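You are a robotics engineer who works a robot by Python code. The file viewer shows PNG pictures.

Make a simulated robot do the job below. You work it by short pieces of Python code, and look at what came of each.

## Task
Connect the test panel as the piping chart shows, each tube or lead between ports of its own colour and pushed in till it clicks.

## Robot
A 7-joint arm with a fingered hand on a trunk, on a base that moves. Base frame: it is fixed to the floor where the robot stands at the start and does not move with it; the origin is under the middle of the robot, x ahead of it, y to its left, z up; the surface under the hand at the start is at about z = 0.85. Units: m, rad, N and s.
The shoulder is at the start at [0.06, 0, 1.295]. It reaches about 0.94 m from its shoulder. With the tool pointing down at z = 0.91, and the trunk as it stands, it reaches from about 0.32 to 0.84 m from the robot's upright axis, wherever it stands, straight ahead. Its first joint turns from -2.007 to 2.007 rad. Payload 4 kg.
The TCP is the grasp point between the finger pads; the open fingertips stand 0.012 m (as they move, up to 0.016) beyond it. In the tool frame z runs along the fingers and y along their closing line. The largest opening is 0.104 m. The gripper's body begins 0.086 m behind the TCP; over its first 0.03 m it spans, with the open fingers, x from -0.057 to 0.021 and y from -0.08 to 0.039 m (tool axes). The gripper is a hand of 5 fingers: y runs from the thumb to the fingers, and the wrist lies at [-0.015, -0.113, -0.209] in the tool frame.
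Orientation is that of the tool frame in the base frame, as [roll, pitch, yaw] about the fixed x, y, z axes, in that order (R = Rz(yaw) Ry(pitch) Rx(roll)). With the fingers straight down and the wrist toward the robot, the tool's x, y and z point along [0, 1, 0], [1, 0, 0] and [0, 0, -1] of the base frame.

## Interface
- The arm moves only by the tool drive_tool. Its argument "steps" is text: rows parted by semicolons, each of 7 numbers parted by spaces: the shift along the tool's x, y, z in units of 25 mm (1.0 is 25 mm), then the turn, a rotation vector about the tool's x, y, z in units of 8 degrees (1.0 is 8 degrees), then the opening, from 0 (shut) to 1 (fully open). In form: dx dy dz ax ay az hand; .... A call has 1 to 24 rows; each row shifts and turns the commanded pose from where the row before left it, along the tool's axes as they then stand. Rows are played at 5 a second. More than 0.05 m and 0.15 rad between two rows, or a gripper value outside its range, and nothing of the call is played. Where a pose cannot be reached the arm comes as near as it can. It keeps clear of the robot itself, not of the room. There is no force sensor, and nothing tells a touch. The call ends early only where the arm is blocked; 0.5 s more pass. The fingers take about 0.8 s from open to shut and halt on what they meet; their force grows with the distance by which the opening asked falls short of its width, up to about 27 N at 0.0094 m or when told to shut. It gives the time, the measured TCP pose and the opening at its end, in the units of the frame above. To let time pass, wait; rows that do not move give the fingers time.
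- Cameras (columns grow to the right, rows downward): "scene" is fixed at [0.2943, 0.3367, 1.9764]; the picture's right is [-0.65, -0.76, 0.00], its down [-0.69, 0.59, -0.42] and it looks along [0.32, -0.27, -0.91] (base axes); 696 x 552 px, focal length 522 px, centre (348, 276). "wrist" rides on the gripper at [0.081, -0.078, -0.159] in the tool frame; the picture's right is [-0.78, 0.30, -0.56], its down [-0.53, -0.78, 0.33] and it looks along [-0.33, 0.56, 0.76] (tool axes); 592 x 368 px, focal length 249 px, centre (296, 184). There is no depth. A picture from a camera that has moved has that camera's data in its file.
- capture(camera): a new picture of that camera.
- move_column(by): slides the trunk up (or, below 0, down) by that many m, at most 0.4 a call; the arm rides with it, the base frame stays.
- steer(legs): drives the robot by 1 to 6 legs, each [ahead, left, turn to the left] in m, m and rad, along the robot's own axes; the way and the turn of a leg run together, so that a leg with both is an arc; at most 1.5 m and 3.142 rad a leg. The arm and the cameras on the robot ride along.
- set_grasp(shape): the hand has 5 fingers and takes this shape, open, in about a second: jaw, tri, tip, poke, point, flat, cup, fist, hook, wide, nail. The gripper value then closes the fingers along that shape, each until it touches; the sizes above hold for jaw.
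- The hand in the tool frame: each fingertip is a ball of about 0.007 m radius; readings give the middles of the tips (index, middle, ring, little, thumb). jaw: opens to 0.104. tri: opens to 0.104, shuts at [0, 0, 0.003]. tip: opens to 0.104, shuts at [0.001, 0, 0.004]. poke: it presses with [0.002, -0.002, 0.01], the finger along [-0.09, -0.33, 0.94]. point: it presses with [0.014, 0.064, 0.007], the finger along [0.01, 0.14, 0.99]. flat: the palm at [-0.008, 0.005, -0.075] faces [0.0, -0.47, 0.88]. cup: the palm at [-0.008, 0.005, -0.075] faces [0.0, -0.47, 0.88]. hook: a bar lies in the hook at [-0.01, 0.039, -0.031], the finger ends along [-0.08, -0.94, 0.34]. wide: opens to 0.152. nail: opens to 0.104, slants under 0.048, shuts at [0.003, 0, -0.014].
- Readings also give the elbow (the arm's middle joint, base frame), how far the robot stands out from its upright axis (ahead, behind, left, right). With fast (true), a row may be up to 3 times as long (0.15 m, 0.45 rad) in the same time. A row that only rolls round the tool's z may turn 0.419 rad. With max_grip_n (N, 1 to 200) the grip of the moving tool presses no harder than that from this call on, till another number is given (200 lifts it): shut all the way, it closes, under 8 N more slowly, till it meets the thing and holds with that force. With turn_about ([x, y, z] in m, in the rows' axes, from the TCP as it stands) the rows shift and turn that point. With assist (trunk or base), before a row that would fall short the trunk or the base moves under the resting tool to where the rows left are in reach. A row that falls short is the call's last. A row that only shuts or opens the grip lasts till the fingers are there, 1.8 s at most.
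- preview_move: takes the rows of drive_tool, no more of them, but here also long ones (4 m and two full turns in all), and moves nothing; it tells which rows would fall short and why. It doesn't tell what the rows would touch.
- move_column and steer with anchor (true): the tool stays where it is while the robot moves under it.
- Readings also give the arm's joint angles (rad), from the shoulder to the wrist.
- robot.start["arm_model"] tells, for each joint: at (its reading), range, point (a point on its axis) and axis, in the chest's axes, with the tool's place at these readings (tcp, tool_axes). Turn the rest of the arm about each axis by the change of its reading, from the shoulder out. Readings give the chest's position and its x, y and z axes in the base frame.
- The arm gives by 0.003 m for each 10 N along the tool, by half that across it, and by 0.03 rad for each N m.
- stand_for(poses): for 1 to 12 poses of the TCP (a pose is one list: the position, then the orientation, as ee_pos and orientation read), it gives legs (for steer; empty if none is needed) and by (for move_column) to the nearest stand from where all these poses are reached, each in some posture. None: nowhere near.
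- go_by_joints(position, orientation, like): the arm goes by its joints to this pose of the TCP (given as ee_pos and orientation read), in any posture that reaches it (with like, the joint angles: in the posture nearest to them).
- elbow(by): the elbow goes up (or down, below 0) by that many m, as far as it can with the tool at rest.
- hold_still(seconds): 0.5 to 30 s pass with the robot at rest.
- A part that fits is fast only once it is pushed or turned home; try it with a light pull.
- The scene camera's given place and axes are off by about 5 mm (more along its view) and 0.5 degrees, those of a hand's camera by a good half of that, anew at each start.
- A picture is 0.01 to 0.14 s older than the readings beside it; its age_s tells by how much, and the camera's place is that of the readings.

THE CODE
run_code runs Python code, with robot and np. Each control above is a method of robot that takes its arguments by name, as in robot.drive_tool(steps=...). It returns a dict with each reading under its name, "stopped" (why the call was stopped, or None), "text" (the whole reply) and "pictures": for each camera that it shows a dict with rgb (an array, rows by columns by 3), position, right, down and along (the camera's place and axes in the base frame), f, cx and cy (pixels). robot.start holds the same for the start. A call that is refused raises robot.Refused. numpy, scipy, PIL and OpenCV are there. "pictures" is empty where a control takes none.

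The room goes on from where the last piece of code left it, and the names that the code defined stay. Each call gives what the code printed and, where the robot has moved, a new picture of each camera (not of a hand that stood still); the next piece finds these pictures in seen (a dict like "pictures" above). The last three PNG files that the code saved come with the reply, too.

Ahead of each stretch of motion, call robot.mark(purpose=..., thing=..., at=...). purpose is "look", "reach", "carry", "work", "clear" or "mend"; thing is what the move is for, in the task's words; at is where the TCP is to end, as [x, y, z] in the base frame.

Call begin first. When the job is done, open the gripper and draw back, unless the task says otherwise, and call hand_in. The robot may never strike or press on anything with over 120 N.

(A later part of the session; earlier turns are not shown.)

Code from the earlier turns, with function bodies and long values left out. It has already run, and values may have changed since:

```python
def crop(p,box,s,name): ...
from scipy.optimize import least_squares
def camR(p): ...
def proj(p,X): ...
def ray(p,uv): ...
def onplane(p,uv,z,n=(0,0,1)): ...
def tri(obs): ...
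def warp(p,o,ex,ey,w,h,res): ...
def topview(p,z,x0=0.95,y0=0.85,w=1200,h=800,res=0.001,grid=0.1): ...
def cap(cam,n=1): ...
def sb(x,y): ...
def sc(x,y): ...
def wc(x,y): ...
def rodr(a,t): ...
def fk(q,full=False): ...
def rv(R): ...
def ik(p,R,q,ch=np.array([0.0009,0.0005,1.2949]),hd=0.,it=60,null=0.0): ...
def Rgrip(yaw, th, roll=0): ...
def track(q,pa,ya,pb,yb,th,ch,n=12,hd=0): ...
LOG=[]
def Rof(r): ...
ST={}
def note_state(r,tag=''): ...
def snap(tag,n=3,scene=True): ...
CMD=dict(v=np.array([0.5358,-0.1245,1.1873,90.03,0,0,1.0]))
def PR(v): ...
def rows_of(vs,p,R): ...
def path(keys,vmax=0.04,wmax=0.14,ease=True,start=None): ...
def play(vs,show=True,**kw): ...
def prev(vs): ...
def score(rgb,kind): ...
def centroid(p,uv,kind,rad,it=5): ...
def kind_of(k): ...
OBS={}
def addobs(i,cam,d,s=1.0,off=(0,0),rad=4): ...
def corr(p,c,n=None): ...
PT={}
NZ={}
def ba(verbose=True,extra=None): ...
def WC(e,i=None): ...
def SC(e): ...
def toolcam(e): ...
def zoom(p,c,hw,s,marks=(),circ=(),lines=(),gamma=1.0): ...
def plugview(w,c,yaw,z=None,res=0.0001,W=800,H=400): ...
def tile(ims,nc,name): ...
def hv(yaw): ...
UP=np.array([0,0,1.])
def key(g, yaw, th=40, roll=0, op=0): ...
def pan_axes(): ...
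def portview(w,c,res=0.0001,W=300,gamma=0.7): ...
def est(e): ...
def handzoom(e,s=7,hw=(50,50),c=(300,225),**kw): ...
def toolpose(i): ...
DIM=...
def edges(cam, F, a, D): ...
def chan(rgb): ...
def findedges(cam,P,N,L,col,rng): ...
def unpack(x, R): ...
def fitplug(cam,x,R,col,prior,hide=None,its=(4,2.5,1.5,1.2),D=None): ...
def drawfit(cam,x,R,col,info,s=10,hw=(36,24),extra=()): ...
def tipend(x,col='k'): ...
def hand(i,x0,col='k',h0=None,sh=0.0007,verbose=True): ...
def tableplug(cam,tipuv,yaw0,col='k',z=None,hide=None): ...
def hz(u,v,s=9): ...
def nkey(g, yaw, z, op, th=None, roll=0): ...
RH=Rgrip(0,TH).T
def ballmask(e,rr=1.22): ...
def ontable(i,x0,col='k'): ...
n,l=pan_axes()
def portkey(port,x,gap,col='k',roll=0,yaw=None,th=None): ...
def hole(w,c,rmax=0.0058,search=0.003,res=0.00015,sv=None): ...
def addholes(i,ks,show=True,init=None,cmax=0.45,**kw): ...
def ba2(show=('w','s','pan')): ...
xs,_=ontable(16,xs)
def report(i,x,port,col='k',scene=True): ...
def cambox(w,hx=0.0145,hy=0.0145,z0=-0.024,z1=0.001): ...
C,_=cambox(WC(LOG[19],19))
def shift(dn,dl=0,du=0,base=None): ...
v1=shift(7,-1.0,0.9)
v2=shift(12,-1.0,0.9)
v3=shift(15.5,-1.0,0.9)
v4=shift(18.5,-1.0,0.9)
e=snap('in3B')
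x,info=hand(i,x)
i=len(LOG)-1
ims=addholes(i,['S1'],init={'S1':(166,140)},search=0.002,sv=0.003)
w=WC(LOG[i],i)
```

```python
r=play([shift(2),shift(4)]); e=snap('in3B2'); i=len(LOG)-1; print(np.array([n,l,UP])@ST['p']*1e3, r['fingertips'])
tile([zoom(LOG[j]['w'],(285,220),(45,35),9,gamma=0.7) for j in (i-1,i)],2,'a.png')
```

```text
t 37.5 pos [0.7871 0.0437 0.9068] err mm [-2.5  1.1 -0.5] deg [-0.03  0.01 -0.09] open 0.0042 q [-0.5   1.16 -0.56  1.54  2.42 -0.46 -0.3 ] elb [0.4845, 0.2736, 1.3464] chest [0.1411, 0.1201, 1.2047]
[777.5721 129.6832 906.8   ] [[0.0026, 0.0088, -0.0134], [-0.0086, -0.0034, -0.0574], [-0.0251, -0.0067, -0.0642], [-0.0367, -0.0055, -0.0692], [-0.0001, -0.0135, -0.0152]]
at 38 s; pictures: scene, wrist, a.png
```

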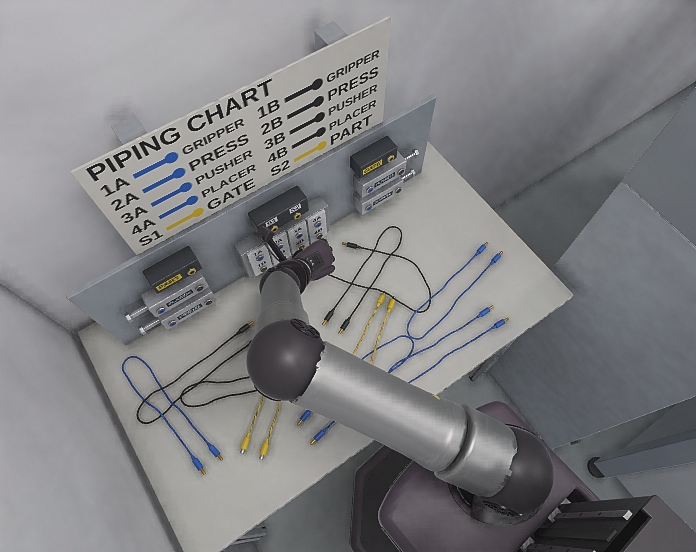

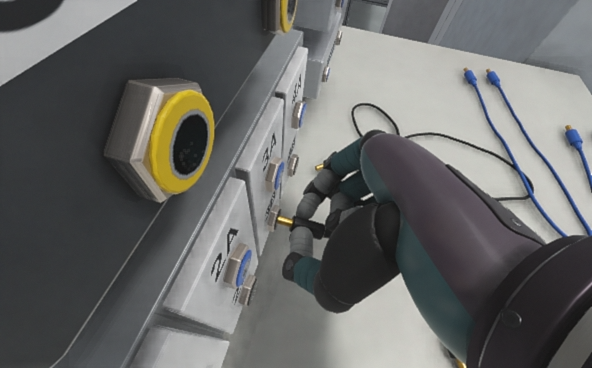

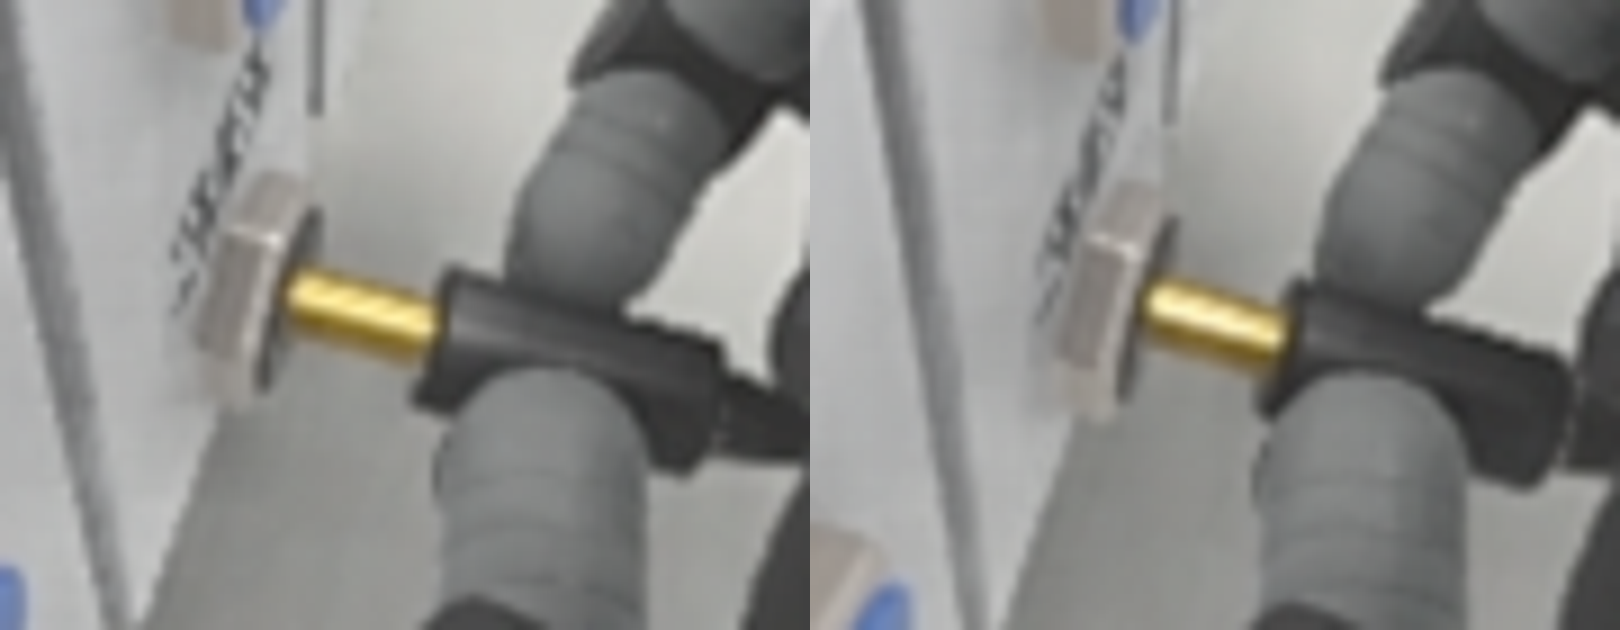

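```python
robot.mark(purpose='work',thing='black tube, first plug into 3B',at=list(shift(10)[:3]))
r=play([shift(-4.5)]); e=snap('back3B'); print(np.array([n,l,UP])@ST['p']*1e3, r['fingertips'])
r=play([shift(0)],max_grip_n=12); e=snap('grip12'); i=len(LOG)-1; print(np.array([n,l,UP])@ST['p']*1e3, r['fingertips'])
tile([zoom(LOG[j]['w'],(285,220),(45,35),9,gamma=0.7) for j in (i-3,i-2,i-1,i)],2,'a.png')
```

```text
t 38.6 pos [0.7852 0.0425 0.9066] err mm [ 0.1 -0.6 -0.7] deg [-0.03  0.01 -0.09] open 0.0045 q [-0.5   1.15 -0.56  1.56  2.41 -0.45 -0.29] elb [0.4783, 0.2733, 1.3471] chest [0.1421, 0.12, 1.2047]
[775.815  128.2822 906.6   ] [[0.0042, 0.0074, -0.0126], [-0.0089, -0.0029, -0.0556], [-0.0254, -0.0059, -0.0636], [-0.0367, -0.0055, -0.0692], [0.0031, -0.0143, -0.014]]
t 39.5 pos [0.7846 0.0411 0.9066] err mm [-0.5 -2.  -0.7] deg [-0.03  0.01 -0.09] open 0.0053 q [-0.5   1.15 -0.56  1.56  2.41 -0.45 -0.29] elb [0.4793, 0.2726, 1.3498] chest [0.1419, 0.1199, 1.2047]
[775.372  126.8249 906.6   ] [[0.0041, 0.0088, -0.0126], [-0.0082, -0.003, -0.0569], [-0.0252, -0.0047, -0.0638], [-0.0363, -0.006, -0.0694], [0.0032, -0.0144, -0.0149]]
at 40 s; pictures: scene, wrist, a.png
```

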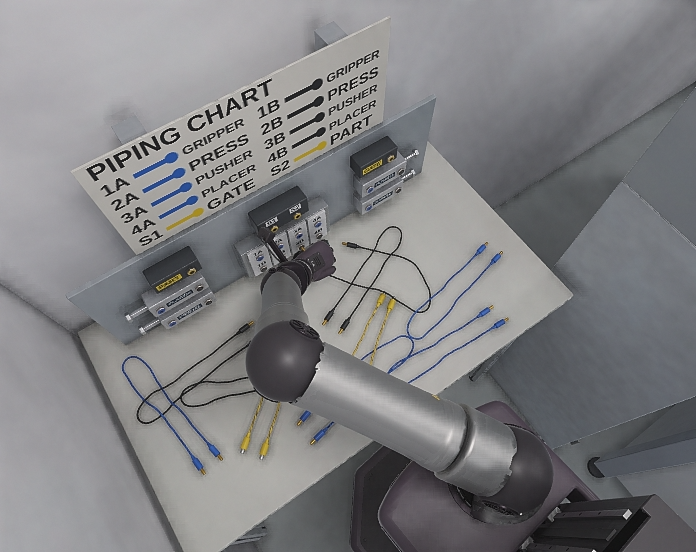

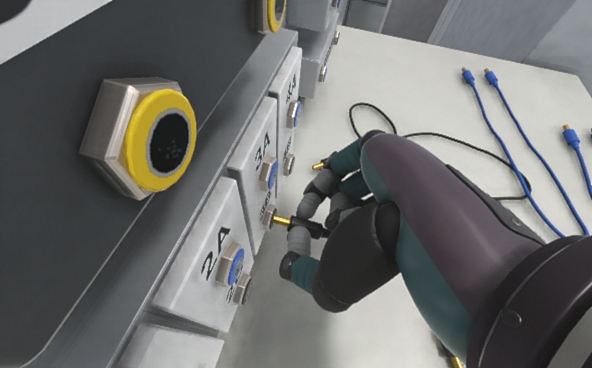

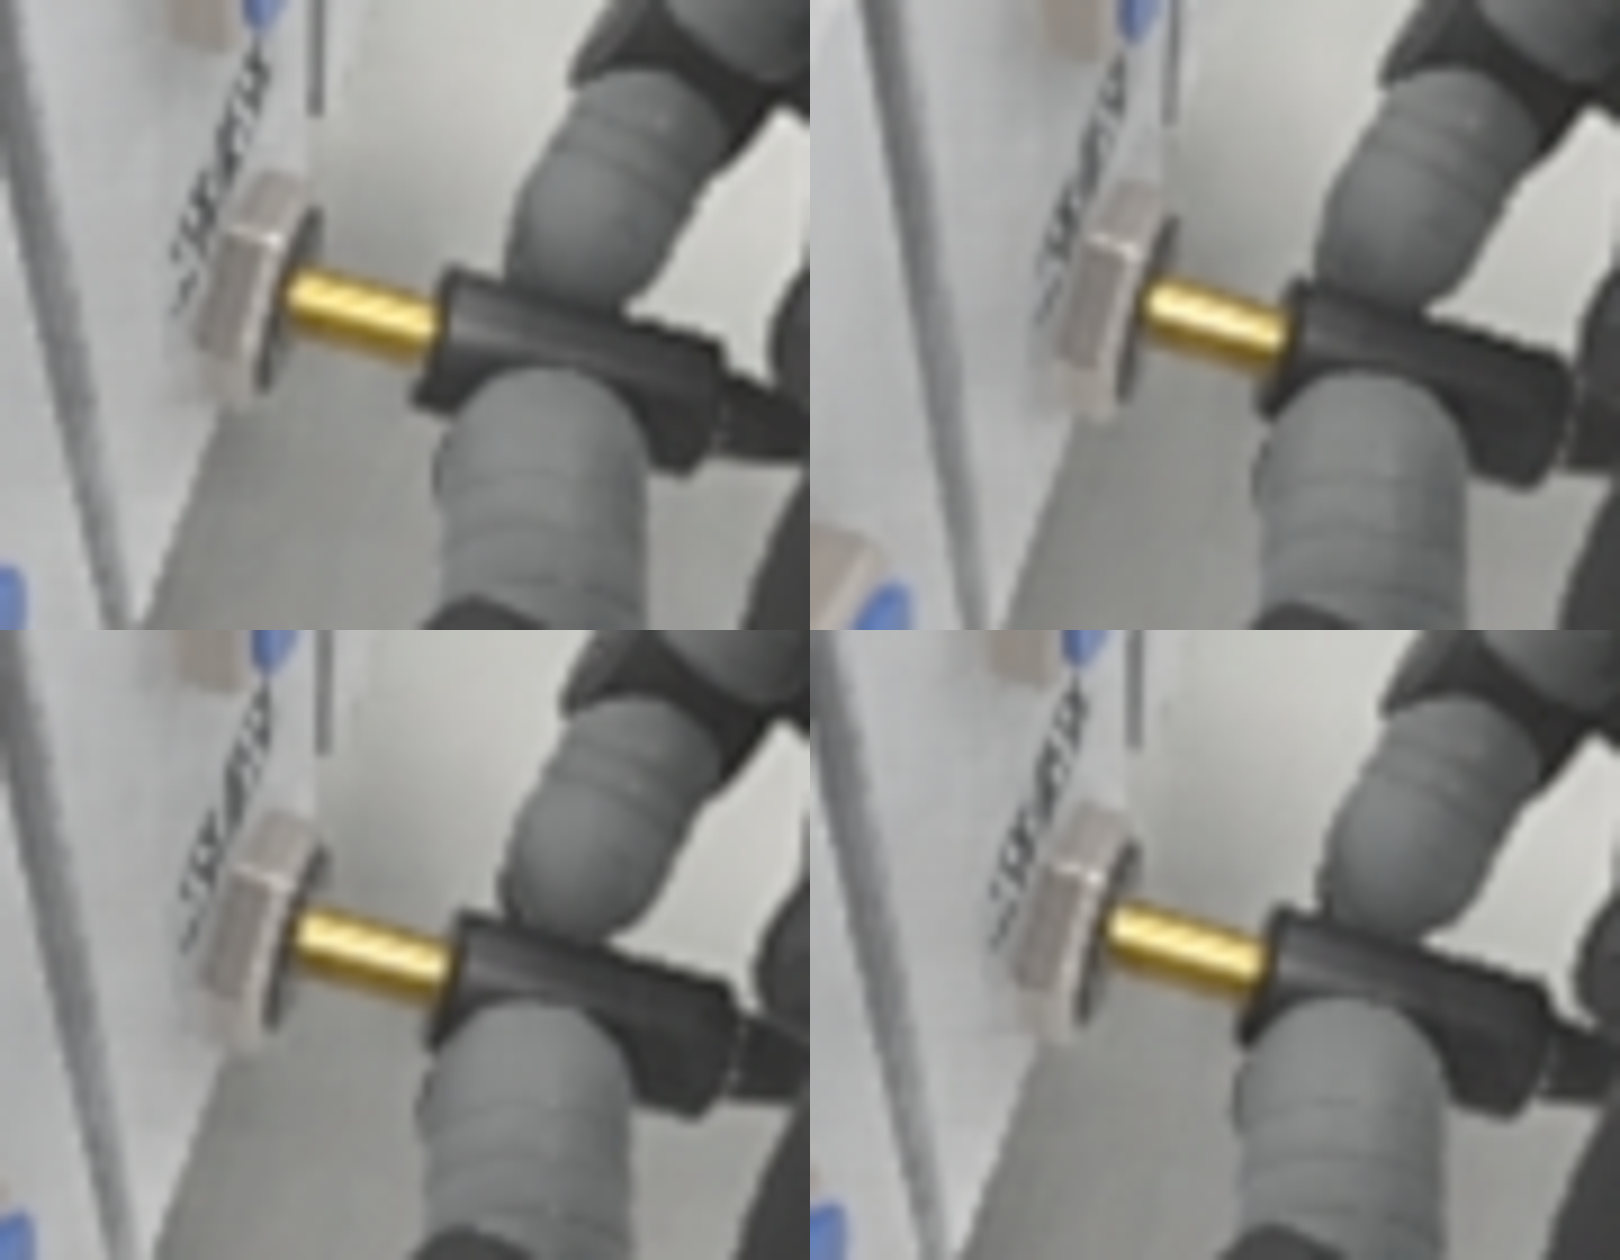

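```python
r=play([shift(0),shift(2),shift(4),shift(6),shift(8)],max_grip_n=16); e=snap('push'); i=len(LOG)-1; print(np.array([n,l,UP])@ST['p']*1e3, r['fingertips'])
tile([zoom(LOG[j]['w'],(285,220),(45,35),9,gamma=0.7) for j in (i-1,i)],2,'a.png')
```

```text
t 40.9 pos [0.7897 0.0419 0.9062] err mm [-3.4 -0.3 -1.1] deg [-0.03  0.01 -0.09] open 0.0048 q [-0.49  1.16 -0.55  1.53  2.41 -0.46 -0.3 ] elb [0.4812, 0.2703, 1.3447] chest [0.1412, 0.1201, 1.2047]
[780.3537 128.1789 906.2   ] [[0.0044, 0.0079, -0.0123], [-0.0084, -0.0018, -0.0586], [-0.0241, -0.0046, -0.0653], [-0.0373, -0.005, -0.0699], [0.0023, -0.0134, -0.0136]]
at 42 s; pictures: scene, wrist, a.png
```

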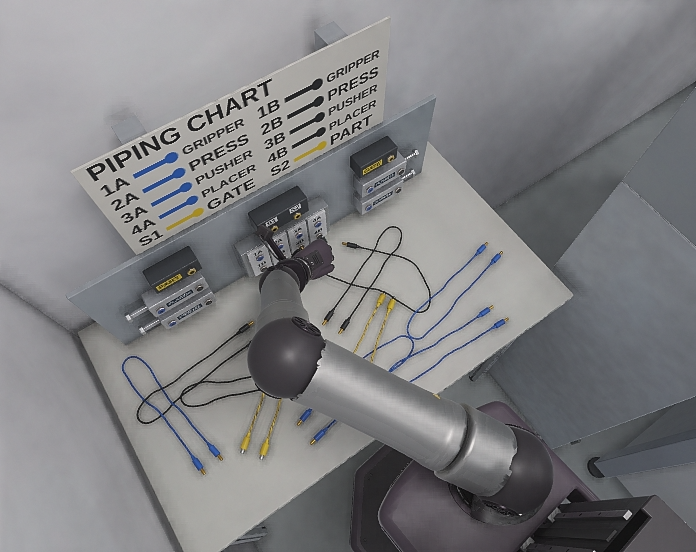

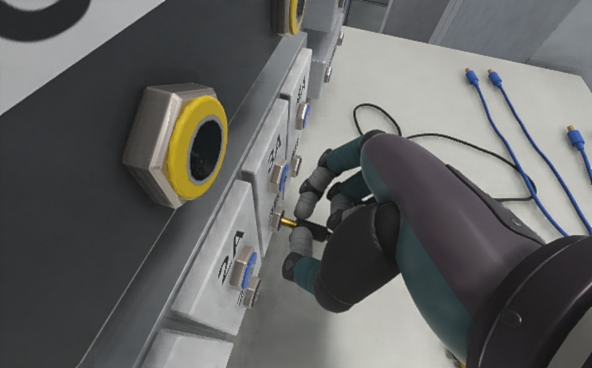

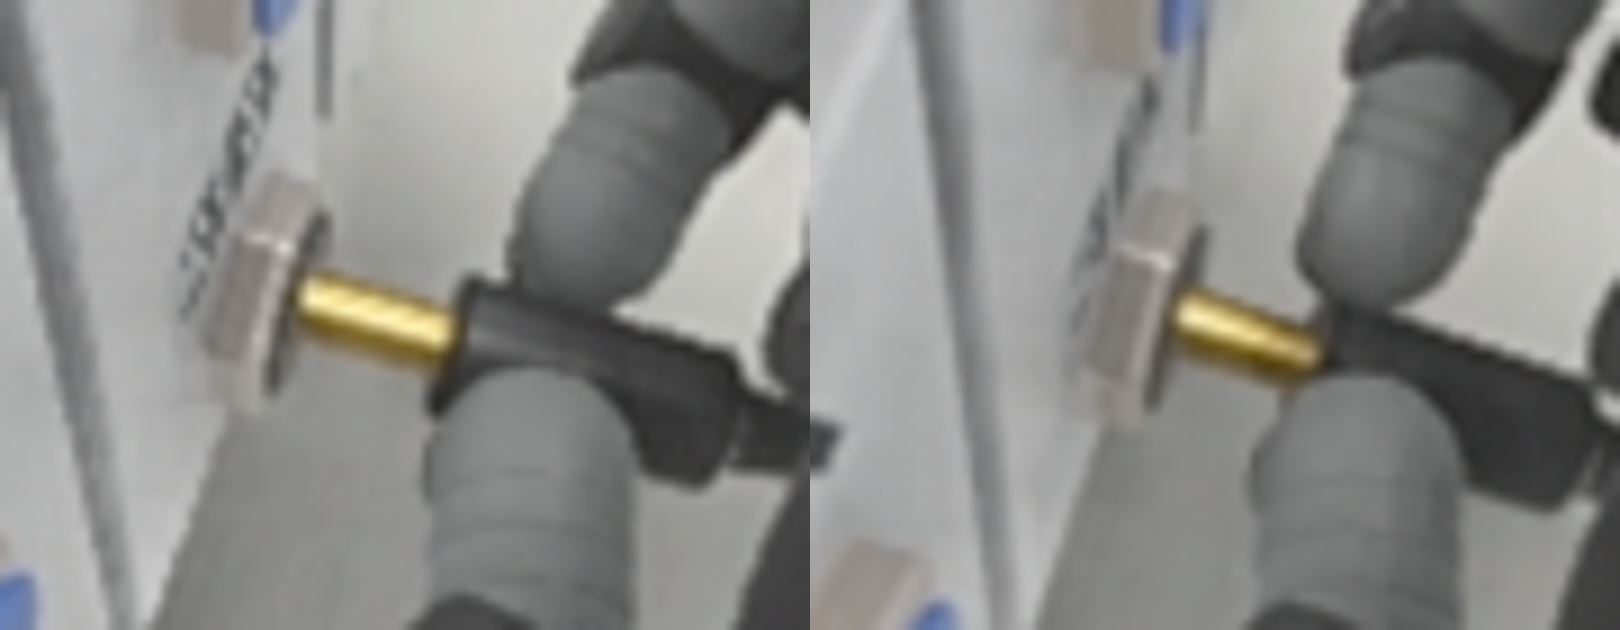

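```python
r=robot.capture(camera='wrist'); print({k:v for k,v in r.items() if k!='pictures'})
def S1fix(i,uv): addholes(i,['S1'],init={'S1':uv},search=0.002,sv=0.004,cmax=0.8,show=True)
ims=[]
for j in (19,20,21,23,24):
    ims.append(zoom(LOG[j]['w'],(298,218),(36,28),11,gamma=0.45))
s=SC(LOG[24]); ims.append(zoom(s,proj(s,PT['3B']),(20,15),20,gamma=0.7,marks=[PT['3B']]))
tile(ims,2,'a.png')
```

```text
{'stopped': None, 'text': 'taken', 'taken': ''}
at 42 s; pictures: a.png
```

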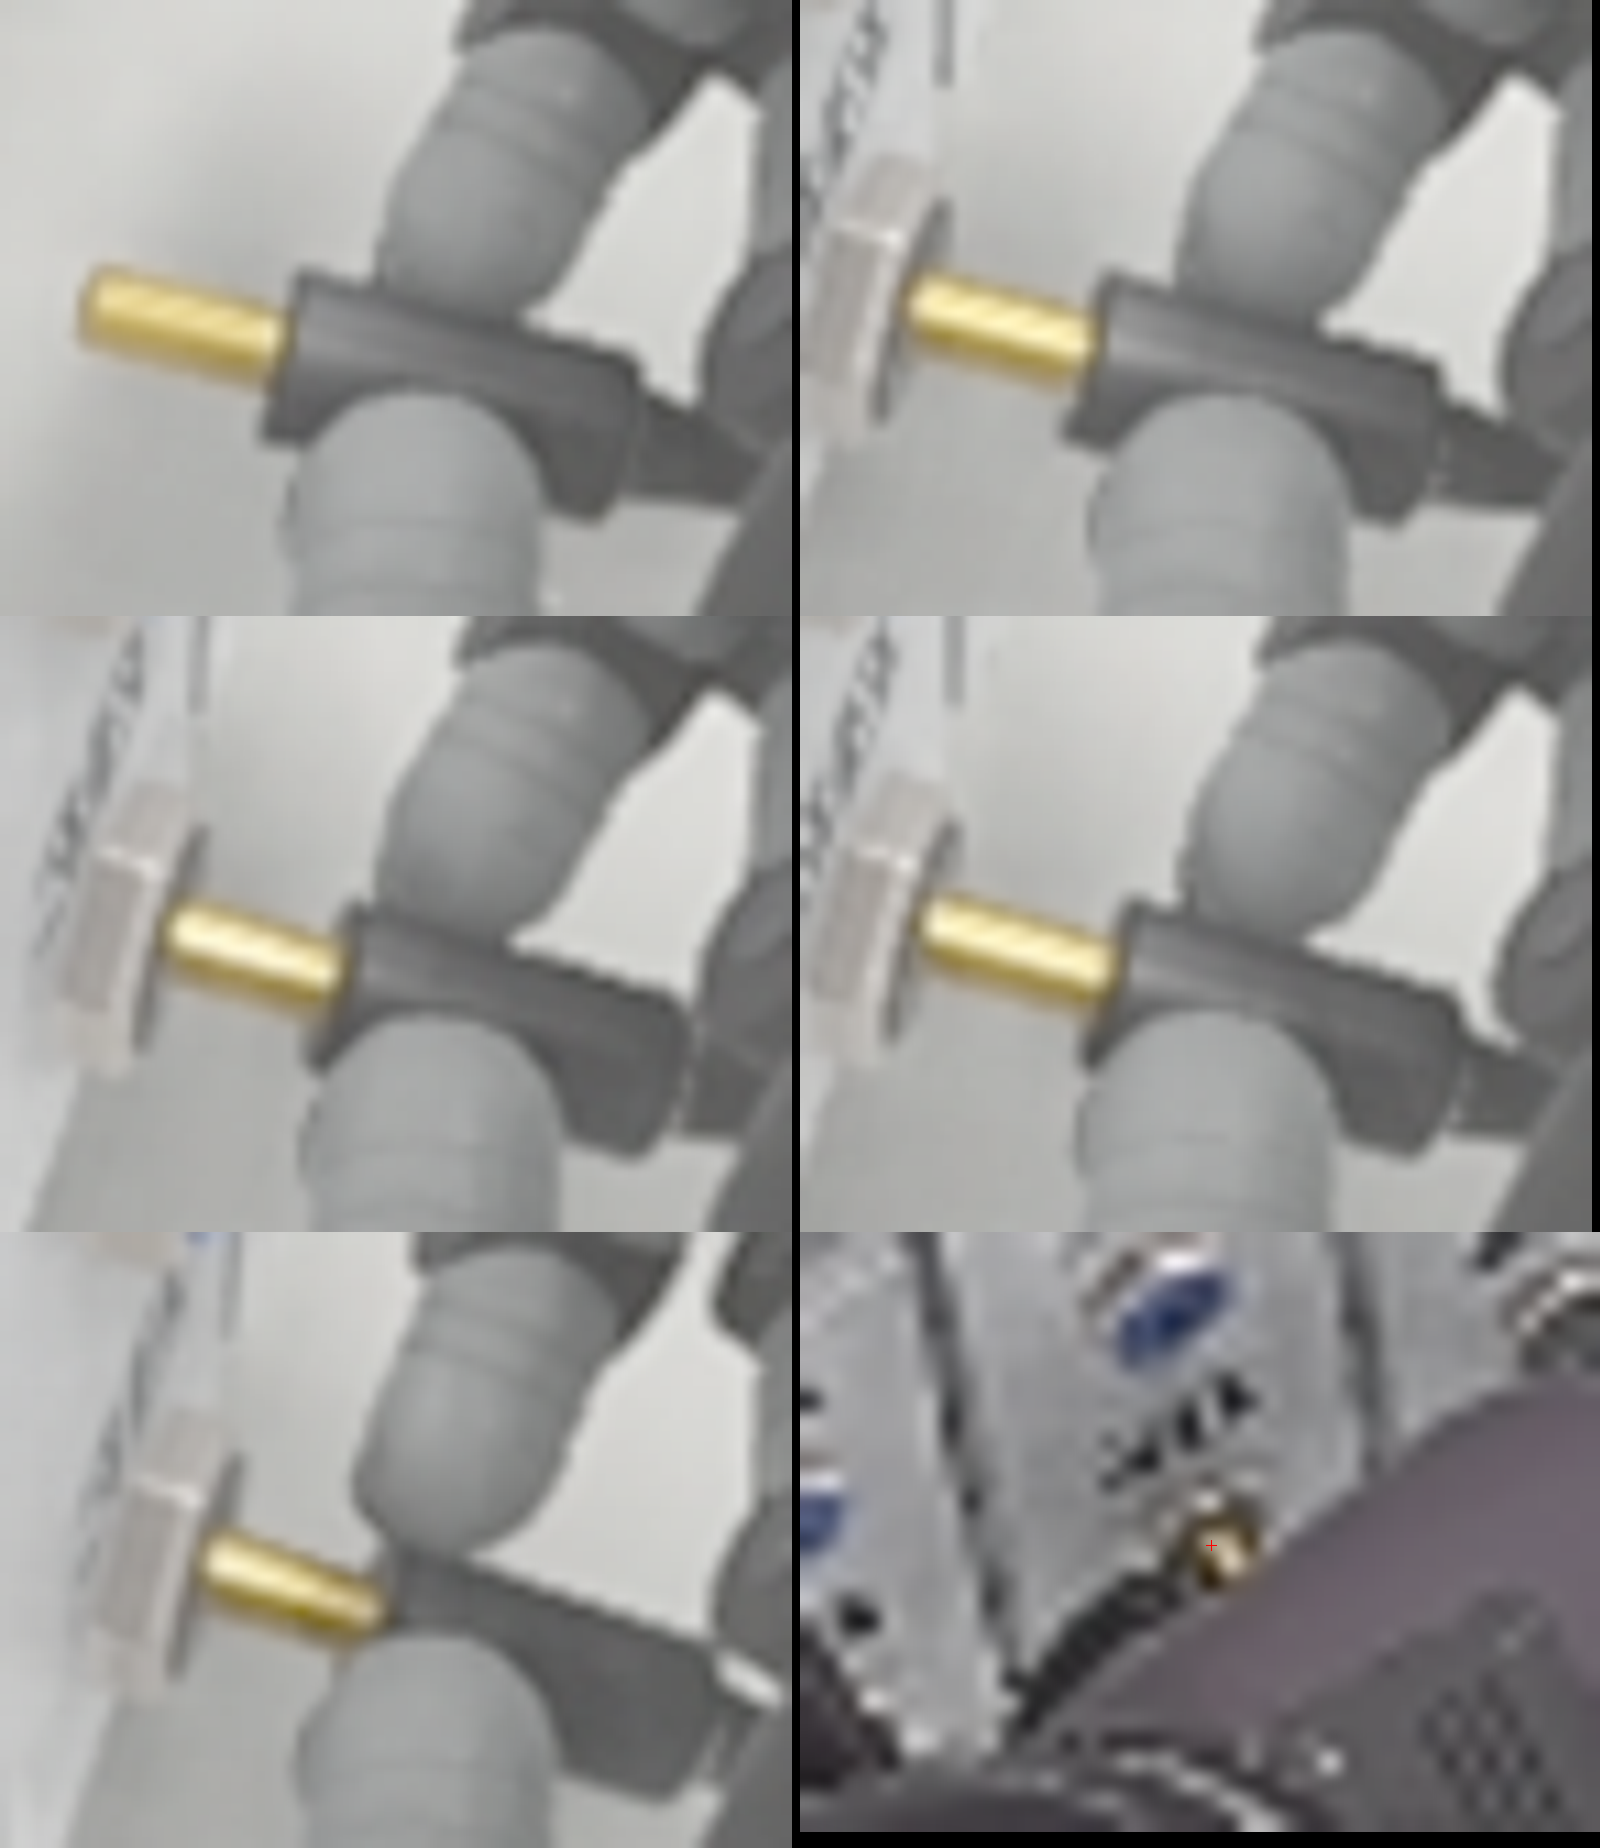

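```python
robot.mark(purpose='mend',thing='black tube, first plug',at=list(shift(-14)[:3]))
r=play([shift(-3),shift(-6),shift(-9),shift(-12)],max_grip_n=5); e=snap('back2'); i=len(LOG)-1; print(np.array([n,l,UP])@ST['p']*1e3, r['fingertips'])
tile([zoom(LOG[j]['w'],(292,218),(40,30),10,gamma=0.5) for j in (i-1,i)],2,'a.png')
```

```text
t 42.9 pos [0.78   0.0427 0.9066] err mm [-1.1 -0.8 -0.7] deg [ 0.12 -0.07 -0.23] open 0.005 q [-0.52  1.15 -0.58  1.57  2.43 -0.44 -0.29] elb [0.477, 0.2791, 1.3489] chest [0.1426, 0.1209, 1.2051]
[770.6244 127.9112 906.6   ] [[0.0027, 0.0095, -0.0127], [-0.0081, -0.0043, -0.055], [-0.025, -0.0054, -0.0622], [-0.037, -0.0071, -0.0665], [0.0031, -0.0128, -0.0149]]
at 43 s; pictures: scene, wrist, a.png
```

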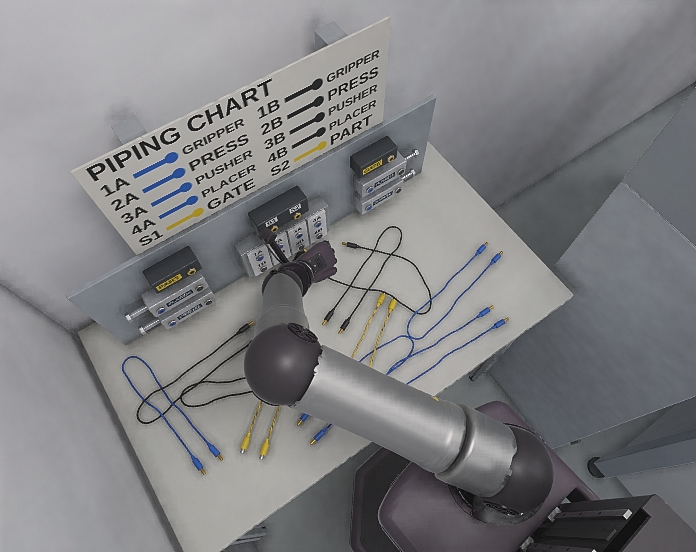

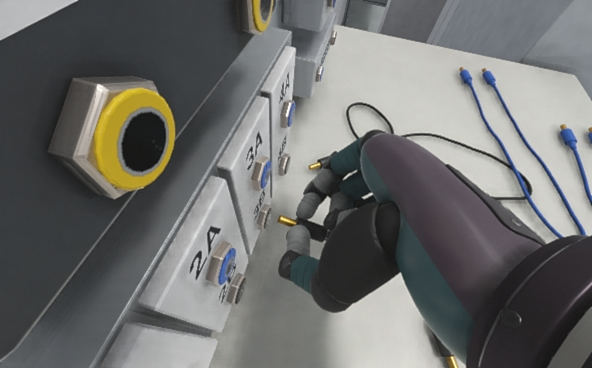

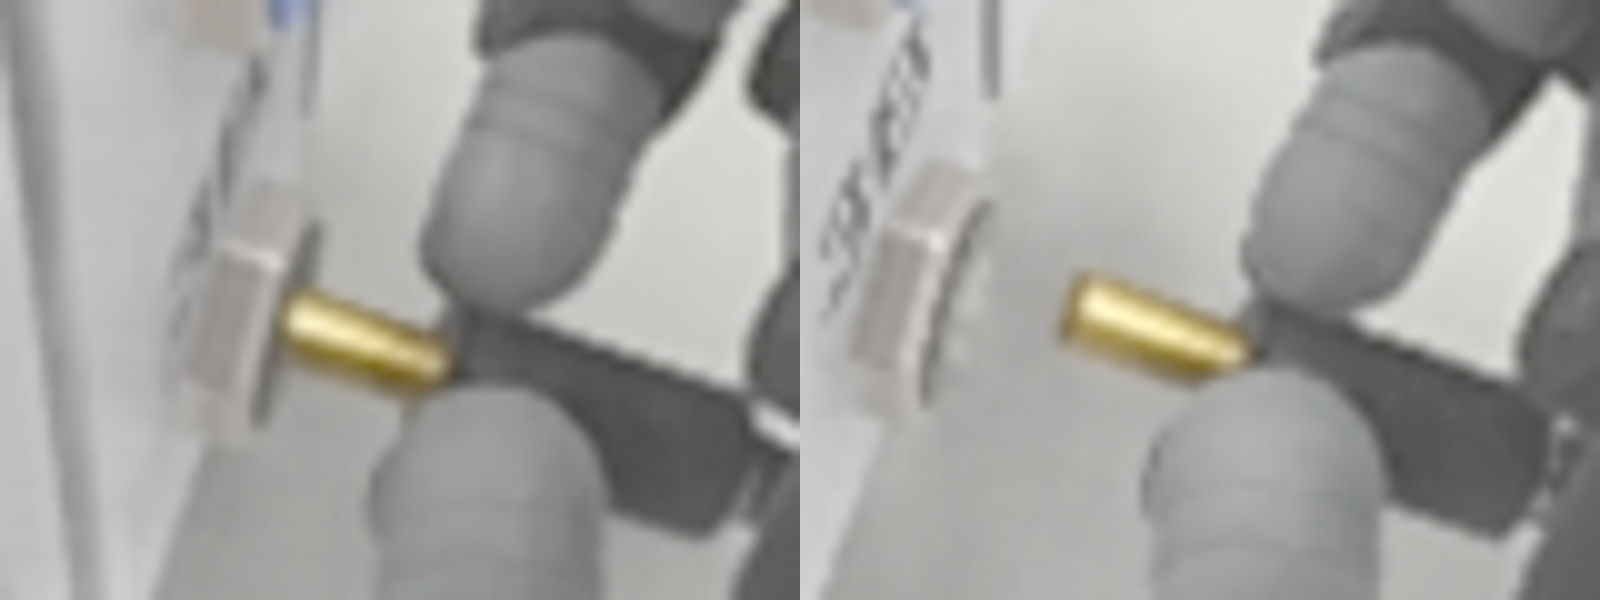

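```python
def multifit(views,x0,col='k',free_scale=True,hides=None):
    D0=dict(DIM[col]); x=np.r_[x0,1.0]
    def Dof(sv): return {k:(v*sv if k in('lt','lb') else v) for k,v in D0.items()}
    for rng in (4,2.5,1.5,1.2):
        M=[]
        for j,cam in enumerate(views):
            P,N,L=edges(cam,*unpack(x[:5],np.eye(3)),Dof(x[5])); m,nn,st=findedges(cam,P,N,L,col,rng); ok=~np.isnan(m[:,0]); M.append((m,nn,ok,np.array(L)))
        def f(x):
            o=[]
            for cam,(m,nn,ok,L) in zip(views,M):
                P2,_,_=edges(cam,*unpack(x[:5],np.eye(3)),Dof(x[5])); o.append(((proj(cam,P2)-m)*nn).sum(1)[ok]/0.3)
            return np.r_[np.concatenate(o),x[4]/0.05,(x[5]-1)/0.05]
        s=least_squares(f,x,loss='cauchy',f_scale=1.5,x_scale=[1e-3]*3+[0.03]*3); x=s.x
    return x,np.sqrt(np.diag(np.linalg.inv(s.jac.T@s.jac))),[dict(m=m[ok]) for m,nn,ok,L in M]
ims=[]
for nm,idx,x0 in [('K4a',(11,12),[0.7635,-0.0585,0.857,np.radians(30),0]),('K4b',(3,5),[0.735,-0.028,0.857,np.radians(36),0]),('K4b',(12,14),[0.7264,-0.0013,0.857,np.radians(39.7),0]),('K3a',(1,2,3),[0.645,0.104,0.857,np.radians(107),0]),('K3b',(2,3,11),[0.605,0.091,0.857,np.radians(107),0])]:
    vw=[WC(LOG[j],j) for j in idx]; xx,sd,inf=multifit(vw,x0); print(nm,idx,xx,sd)
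    ims+=[drawfit(c,xx[:5],np.eye(3),'k',f_,s=6,hw=(30,22)) for c,f_ in zip(vw,inf)]
tile(ims,4,'a.png')
```

```text
Traceback (most recent call last):
  File "code44", line 18, in <module>
    vw=[WC(LOG[j],j) for j in idx]; xx,sd,inf=multifit(vw,x0); print(nm,idx,xx,sd)
                                              ~~~~~~~~^^^^^^^
  File "code44", line 14, in multifit
    s=least_squares(f,x,loss='cauchy',f_scale=1.5,x_scale=[1e-3]*3+[0.03]*3); x=s.x
  File "code44", line 12, in f
    P2,_,_=edges(cam,*unpack(x[:5],np.eye(3)),Dof(x[5])); o.append(((proj(cam,P2)-m)*nn).sum(1)[ok]/0.3)
                                                                     ~~~~~~~~~~~~^~
ValueError: operands could not be broadcast together with shapes (70,2) (65,2)
at 43 s; pictures: none, as the robot has not moved
```

```python
def edges(cam,F,a,D):
    v=F-cam['position']; v/=np.linalg.norm(v); s=np.cross(a,v); s/=np.linalg.norm(s); u=np.cross(a,s)
    if u@v>0: u=-u
    behind=a@v>0; E=[]
    vr=F-a*D['lb']-cam['position']; behind_r=a@vr>0
    for sg in (1,-1):
        for t in np.linspace(0.0025,D['lt']-D['ch']-0.001,8): E.append((F+a*t+sg*s*D['rt'],sg*s,'tip'))
        for t in np.linspace(-D['lb']+0.0018,-0.0018,16): E.append((F+a*t+sg*s*D['rb'],sg*s,'body'))
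    sa=abs(a@v)
    for ph in np.radians([-25,-12,0,12,25]):
        q=np.sin(ph)*s*D['rt']; E.append((F+a*(D['lt']-0.00024*(ph/0.44)**2)+q+u*(1 if behind else -1)*0.0016*min(sa/0.3,1),a,'end'))
    for ph in np.radians([-60,-52,-44,44,52,60]):
        E.append((F+D['rb']*(np.sin(ph)*s+np.cos(ph)*u*(1 if behind else -1)),a,'front'))
    for ph in np.radians([-18,-9,0,9,18]):
        E.append((F+(D['rb'] if behind else D['rt'])*(np.sin(ph)*s+np.cos(ph)*u),a,'rim'))
    for ph in np.radians([-60,-54,-48,48,54,60]):
        E.append((F-a*D['lb']+D['rb']*(np.sin(ph)*s+np.cos(ph)*u*(-1 if behind_r else 1)),-a,'rear'))
    return np.array([x[0] for x in E]),np.array([x[1] for x in E]),[x[2] for x in E]
ims=[]
for nm,idx,x0 in [('K4a',(11,12),[0.7635,-0.0585,0.857,np.radians(30),0]),('K4b',(3,5),[0.735,-0.028,0.857,np.radians(36),0]),('K4b',(12,14),[0.7264,-0.0013,0.857,np.radians(39.7),0]),('K3a',(1,2,3),[0.645,0.104,0.857,np.radians(107),0]),('K3b',(1,2,3),[0.605,0.091,0.857,np.radians(107),0])]:
    vw=[WC(LOG[j],j) for j in idx]; xx,sd,inf=multifit(vw,x0); print(nm,idx,xx,sd)
    ims+=[drawfit(c,xx[:5],np.eye(3),'k',f_,s=7,hw=(30,22)) for c,f_ in zip(vw,inf)]
tile(ims,4,'a.png')
```

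```text
K4a (11, 12) [ 0.7643 -0.0614  0.8553  0.5695 -0.0334  1.004 ] [0.0001 0.0002 0.0003 0.0126 0.0187 0.005 ]
K4b (3, 5) [ 0.7352 -0.0279  0.8574  0.6166 -0.0327  0.9798] [0.0004 0.0001 0.0007 0.0078 0.016  0.0055]
K4b (12, 14) [ 0.7261 -0.0019  0.8564  0.6877 -0.0436  1.0069] [0.0001 0.0001 0.0004 0.0068 0.015  0.0059]
K3a (1, 2, 3) [0.6466 0.1051 0.8553 1.8669 0.007  1.0116] [0.0004 0.0003 0.0012 0.0088 0.0178 0.005 ]
K3b (1, 2, 3) [0.6067 0.0921 0.8551 1.8767 0.0178 1.0157] [0.0002 0.0002 0.0008 0.0068 0.0165 0.0045]
at 43 s; pictures: a.png
```

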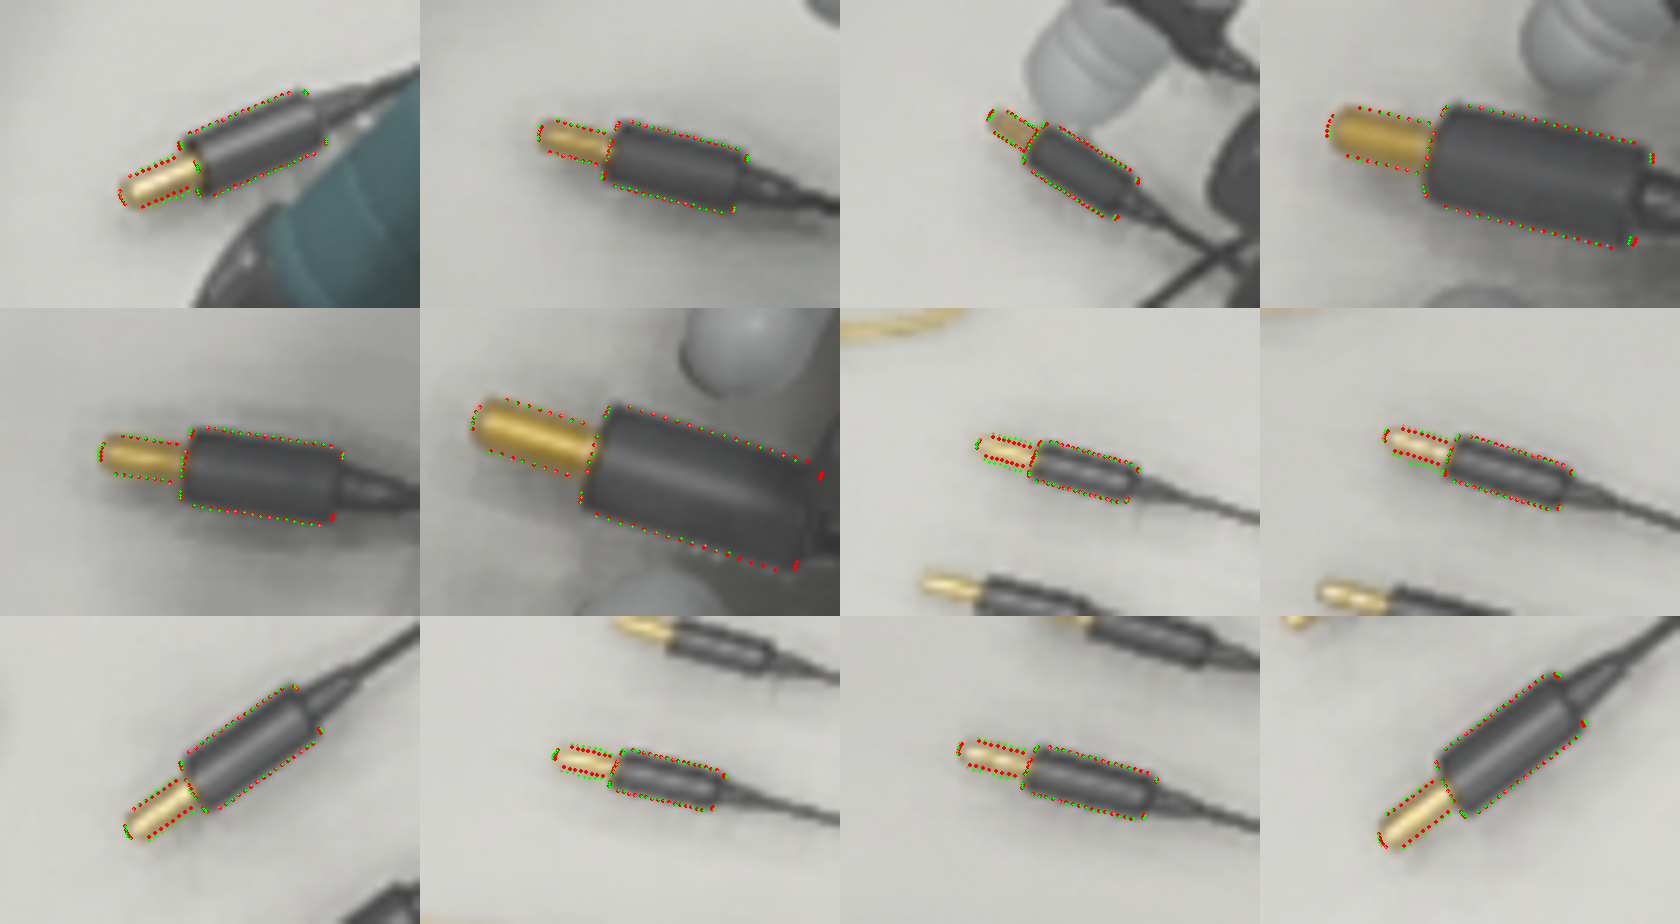

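```python
for kk_ in list(OBS):
    if kk_[2][0]=='t' and kk_[0]>=3: OBS.pop(kk_)
OBS.pop((20,'w','S1'),None); OBS.pop((19,'w','4A'),None)
ba2()
zs=[]
for nm,idx,x0 in [('K4a',(11,12),[0.7643,-0.0614,0.855,np.radians(32),0]),('K4b',(3,5),[0.735,-0.028,0.857,np.radians(36),0]),('K4b',(12,14),[0.7264,-0.0013,0.857,np.radians(39.7),0]),('K3a',(1,2,3),[0.6466,0.105,0.855,np.radians(107),0]),('K3b',(1,2,3),[0.6067,0.092,0.855,np.radians(107),0])]:
    vw=[WC(LOG[j],j) for j in idx]; xx,sd,inf=multifit(vw,x0); print(nm,idx,xx,'mid z',xx[2]-0.005*xx[4])
ZT=0.8558
for it in range(3):
    acc={}
    for i,th_ in ((5,40),(7,40),(8,40),(14,30),(15,30)):
        e=LOG[i]; tc=toolcam(e); p,R=toolpose(i); RR=Rgrip(0,th_).T
        pr=lambda x:[((p+R@RR@x[:3])[2]-ZT)/0.0001,(R@unpack(x,RR)[1])[2]/0.0005]
        x_,info=fitplug(tc,[0.0135,0.001,-0.006,0,0] if th_==40 else [0.007,-0.001,0.009,0,0],RR,'k',pr,ballmask(e),its=(6,4,2.5,1.5,1.2))
        for k,v in info['res'].items(): acc.setdefault(str(k),[]).append(v[1])
    m={k:np.median(v)*0.00075 for k,v in acc.items()}; D=DIM['k']; fr=(m['front']+m['rim'])/2
    D['rt']-=m['tip']; D['rb']-=m['body']; D['lt']-=m['end']-fr; D['lb']-=m['rear']+fr
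print(D,acc); DIM['b']=dict(D)
def ontable(i,x0,col='k',verbose=True):
    e=LOG[i]; tc=toolcam(e); p,R=toolpose(i); zt=ZT+(DIM['y']['rb']-DIM['k']['rb'] if col=='y' else 0)
    x,info=fitplug(tc,x0,RH,col,lambda x:[((p+R@RH@x[:3])[2]-zt)/0.0001,(R@unpack(x,RH)[1])[2]/0.002],ballmask(e),its=(6,4,2.5,1.5,1.2))
    if verbose: print('on table',(x[:3]*1e3).round(1),np.degrees(x[3:]).round(1),{str(k):v for k,v in info['res'].items()},'tips',(e['tips'][[0,4]]@RH*1e3).round(1).tolist())
    return x,info
xs,_=ontable(16,xs)
for sh in (0.0007,0.01):
    x,info=hand(19,xs,sh=sh); print(info['sd']); report(19,x,'3B')
x2,info=hand(25,[0.002,0.006,0.008,0,0.3],sh=0.003); print(info['sd']); report(25,x2,'3B'); drawfit(toolcam(LOG[25]),x2,RH,'k',info).save('a.png')
```

```text
2 w rms 0.21 [('4B', array([ 0.6, -0.7]))]
w [-0.0036  0.0033  0.0045  0.007  -0.0004 -0.0005] [0.0007 0.0008 0.0012 0.0012 0.0014 0.0022] 
s [ 0.0022  0.0051  0.0006 -0.0072  0.0025 -0.0064] [0.0029 0.0029 0.0019 0.0024 0.0024 0.0023] 
pan -6.250727733998679 [0.7897 0.7899 0.8572] [0.0025 0.0006 0.0008 0.0014]
K4a (11, 12) [ 0.7642 -0.0614  0.8549  0.5698 -0.0333  1.0028] mid z 0.8550910252807018
K4b (3, 5) [ 0.7351 -0.0279  0.8571  0.6172 -0.0307  0.9779] mid z 0.8572649002155576
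K4b (12, 14) [ 0.7261 -0.0019  0.8559  0.6874 -0.0436  1.0067] mid z 0.8561265046567733
K3a (1, 2, 3) [0.6473 0.1057 0.8527 1.8642 0.0074 1.0168] mid z 0.8526377905117721
K3b (1, 2, 3) [0.6071 0.0925 0.8525 1.8754 0.0184 1.021 ] mid z 0.8523616854455556
{'rt': np.float64(0.0028355333333333335), 'lt': np.float64(0.013471350000000002), 'rb': np.float64(0.005857833333333333), 'lb': np.float64(0.023035983333333336), 'ch': 0.0017} {'end': [0.27, 0.12, 0.02, -0.02, -0.09], 'body': [-0.03, 0.05, 0.01, 0.0, -0.07], 'front': [0.11, 0.17, 0.06, 0.09, 0.06], 'tip': [0.03, -0.05, -0.0, -0.0, 0.01], 'rim': [-0.04, -0.22, -0.21, -0.04, -0.0], 'rear': [0.35, -0.02, -0.18]}
on table [8.1 5.  9.9] [5.3 0.2] {'end': (5, 0.02), 'body': (7, 0.02), 'front': (6, 0.05), 'tip': (16, 0.11), 'rim': (5, -0.03)} tips [[-3.2, -8.4, 13.4], [-4.7, 14.2, 14.1]]
in hand [7.7 5.  9.7] [4.3 1. ] {'end': (5, 0.05), 'body': (9, 0.06), 'front': (6, 0.03), 'tip': (16, -0.04), 'rim': (5, 0.01), 'rear': (6, 0.03)} tips [[-4.3, -8.4, 12.8], [-5.9, 12.7, 13.8]]
[0.0001 0.0002 0.0005 0.0096 0.0182]
tip end - hole (in, left, up) mm [-14.3   1.   -1.2]  heading/pitch deg [2.1 2.1]
 scene: px off [ 0.14 -0.13] -> shift mm [ 0.2 -0.4 -0.4]
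in hand [7.8 4.9 9.5] [4.4 1.2] {'end': (5, 0.03), 'body': (9, 0.05), 'front': (6, 0.02), 'tip': (16, -0.04), 'rim': (5, -0.01), 'rear': (6, -0.02)} tips [[-4.3, -8.4, 12.8], [-5.9, 12.7, 13.8]]
[0.0001 0.0003 0.0006 0.0098 0.0185]
tip end - hole (in, left, up) mm [-14.3   0.9  -1.4]  heading/pitch deg [2.1 2.2]
 scene: px off [ 0.1  -0.14] -> shift mm [ 0.1 -0.3 -0.2]
in hand [1.4 4.  7.7] [ 7.2 19.6] {'end': (5, -0.01), 'body': (15, 0.04), 'front': (3, 0.08), 'tip': (15, -0.03), 'rear': (5, 0.01)} tips [[-4.0, -9.5, 12.3], [-4.8, 12.8, 14.5]]
[0.0002 0.0008 0.0016 0.0206 0.0405]
tip end - hole (in, left, up) mm [-6.  -1.5  2.5]  heading/pitch deg [ 4.7 20.2]
 scene: px off [-0.06 -0.63] -> shift mm [0.2 0.2 1.7]
at 43 s; pictures: a.png
```

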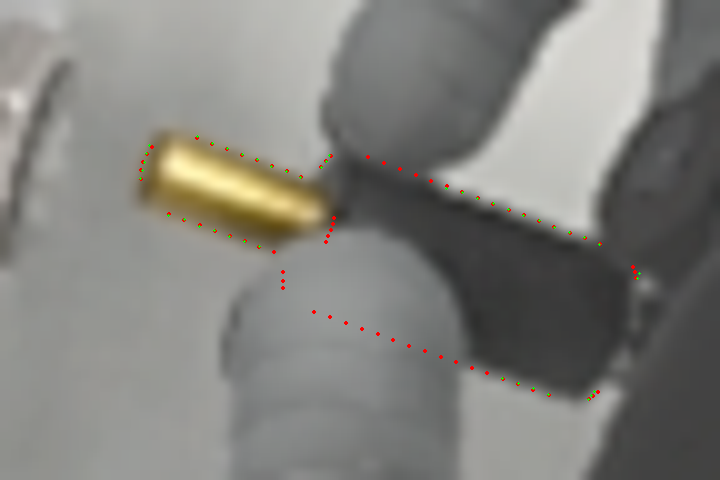

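```python
v1=shift(-22,0,-25); v1[4]=30; v2=shift(-28,0,0); v2[2]=0.853; v2[4]=30; v3=v2.copy(); v3[2]=0.8475
robot.mark(purpose='mend',thing='black tube, first plug',at=list(v3[:3]))
vs=path([v1,v2],vmax=0.018)+[(v2+v3)/2,v3]; v4=v3.copy(); v4[6]=0.21
r=play(vs+[v4],max_grip_n=200); e=snap('setdown'); i=len(LOG)-1
handzoom(e,s=8).save('a.png')
```

```text
t 45.7 pos [0.7517 0.0463 0.8475] err mm [-1.6 -0.2  0. ] deg [ 0.11  0.19 -0.2 ] open 0.0222 q [-0.58  1.3  -0.61  1.59  2.44 -0.35 -0.18] elb [0.4818, 0.3031, 1.2979] chest [0.1425, 0.121, 1.2053]
at 46 s; pictures: scene, wrist, a.png
```

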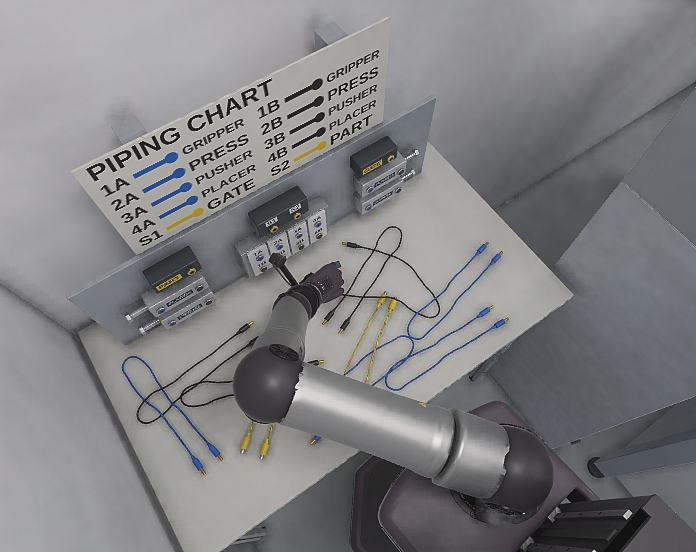

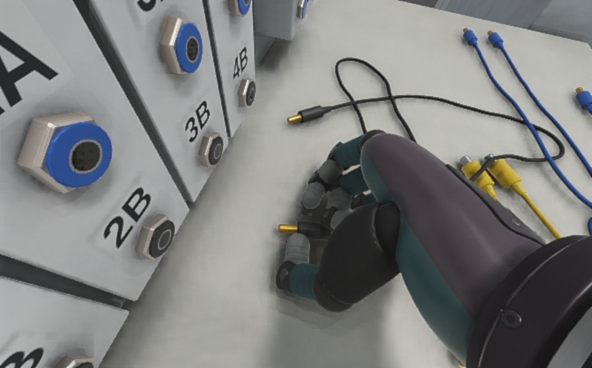

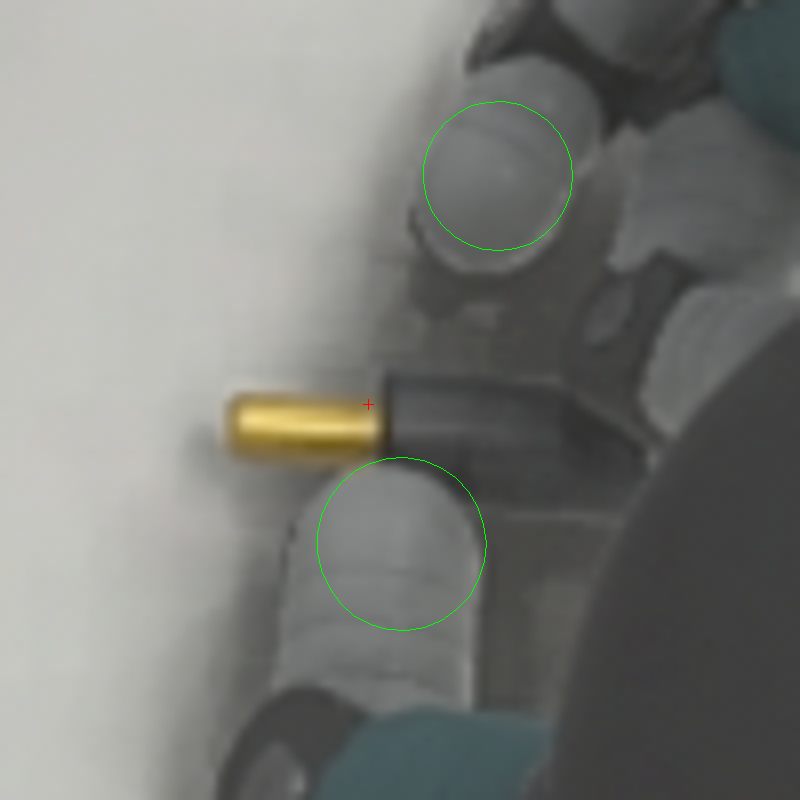

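```python
i=len(LOG)-1
addholes(i,['2A','3A','2B','3B','4B'],init={'2A':(86,156),'3A':(193,50),'2B':(165,238),'3B':(216,150),'4B':(251,93)},cmax=0.8,rmax=0.0048,search=0.002); ba2()
x,info=ontable(i,[0.002,0.007,0.009,np.radians(15),0]); drawfit(toolcam(LOG[i]),x,RH,'k',info).save('a.png')
def worldplug(i,x):
    p,R=toolpose(i); F,a=unpack(x,RH); a=R@a; return p+R@F,np.degrees(np.arctan2(a[1],a[0]))
F,yaw=worldplug(i,x); print(F,yaw, toolpose(i)[0]-CMD['v'][:3])
```

```text
26 2A [-0.4 -0. ] 0.12 [ 86.4 156.4]
26 3A [-0.1 -0.2] 0.05 [192.7  49.8]
26 2B [-0.4  0. ] 0.09 [164.8 239.4]
26 3B [-0.3 -0.1] 0.69 [217.6 151.4]
26 4B [-0.8  3. ] 0.98 [252.1  89.4]
2 w rms 0.21 [('4B', array([ 0.6, -0.7]))]
w [-0.0034  0.0034  0.0045  0.0069 -0.0002 -0.0001] [0.0006 0.0008 0.0011 0.0012 0.0014 0.0021] 
s [ 0.0024  0.0051  0.0005 -0.0071  0.0025 -0.0059] [0.0029 0.0029 0.0019 0.0024 0.0024 0.0022] 
pan -6.223498713069782 [0.7896 0.7898 0.8571] [0.0024 0.0006 0.0008 0.0013]
on table [-0.6  7.3  8.4] [16.3  0.3] {'end': (5, 0.16), 'front': (3, 0.85), 'tip': (14, 0.01), 'rim': (3, -0.18), 'rear': (3, 0.22)} tips [[-3.8, -19.1, 13.2], [-5.5, 18.6, 14.4]]
[0.75   0.0549 0.8558] 7.738489497144968 [-0.0038  0.001  -0.0001]
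at 46 s; pictures: a.png
```

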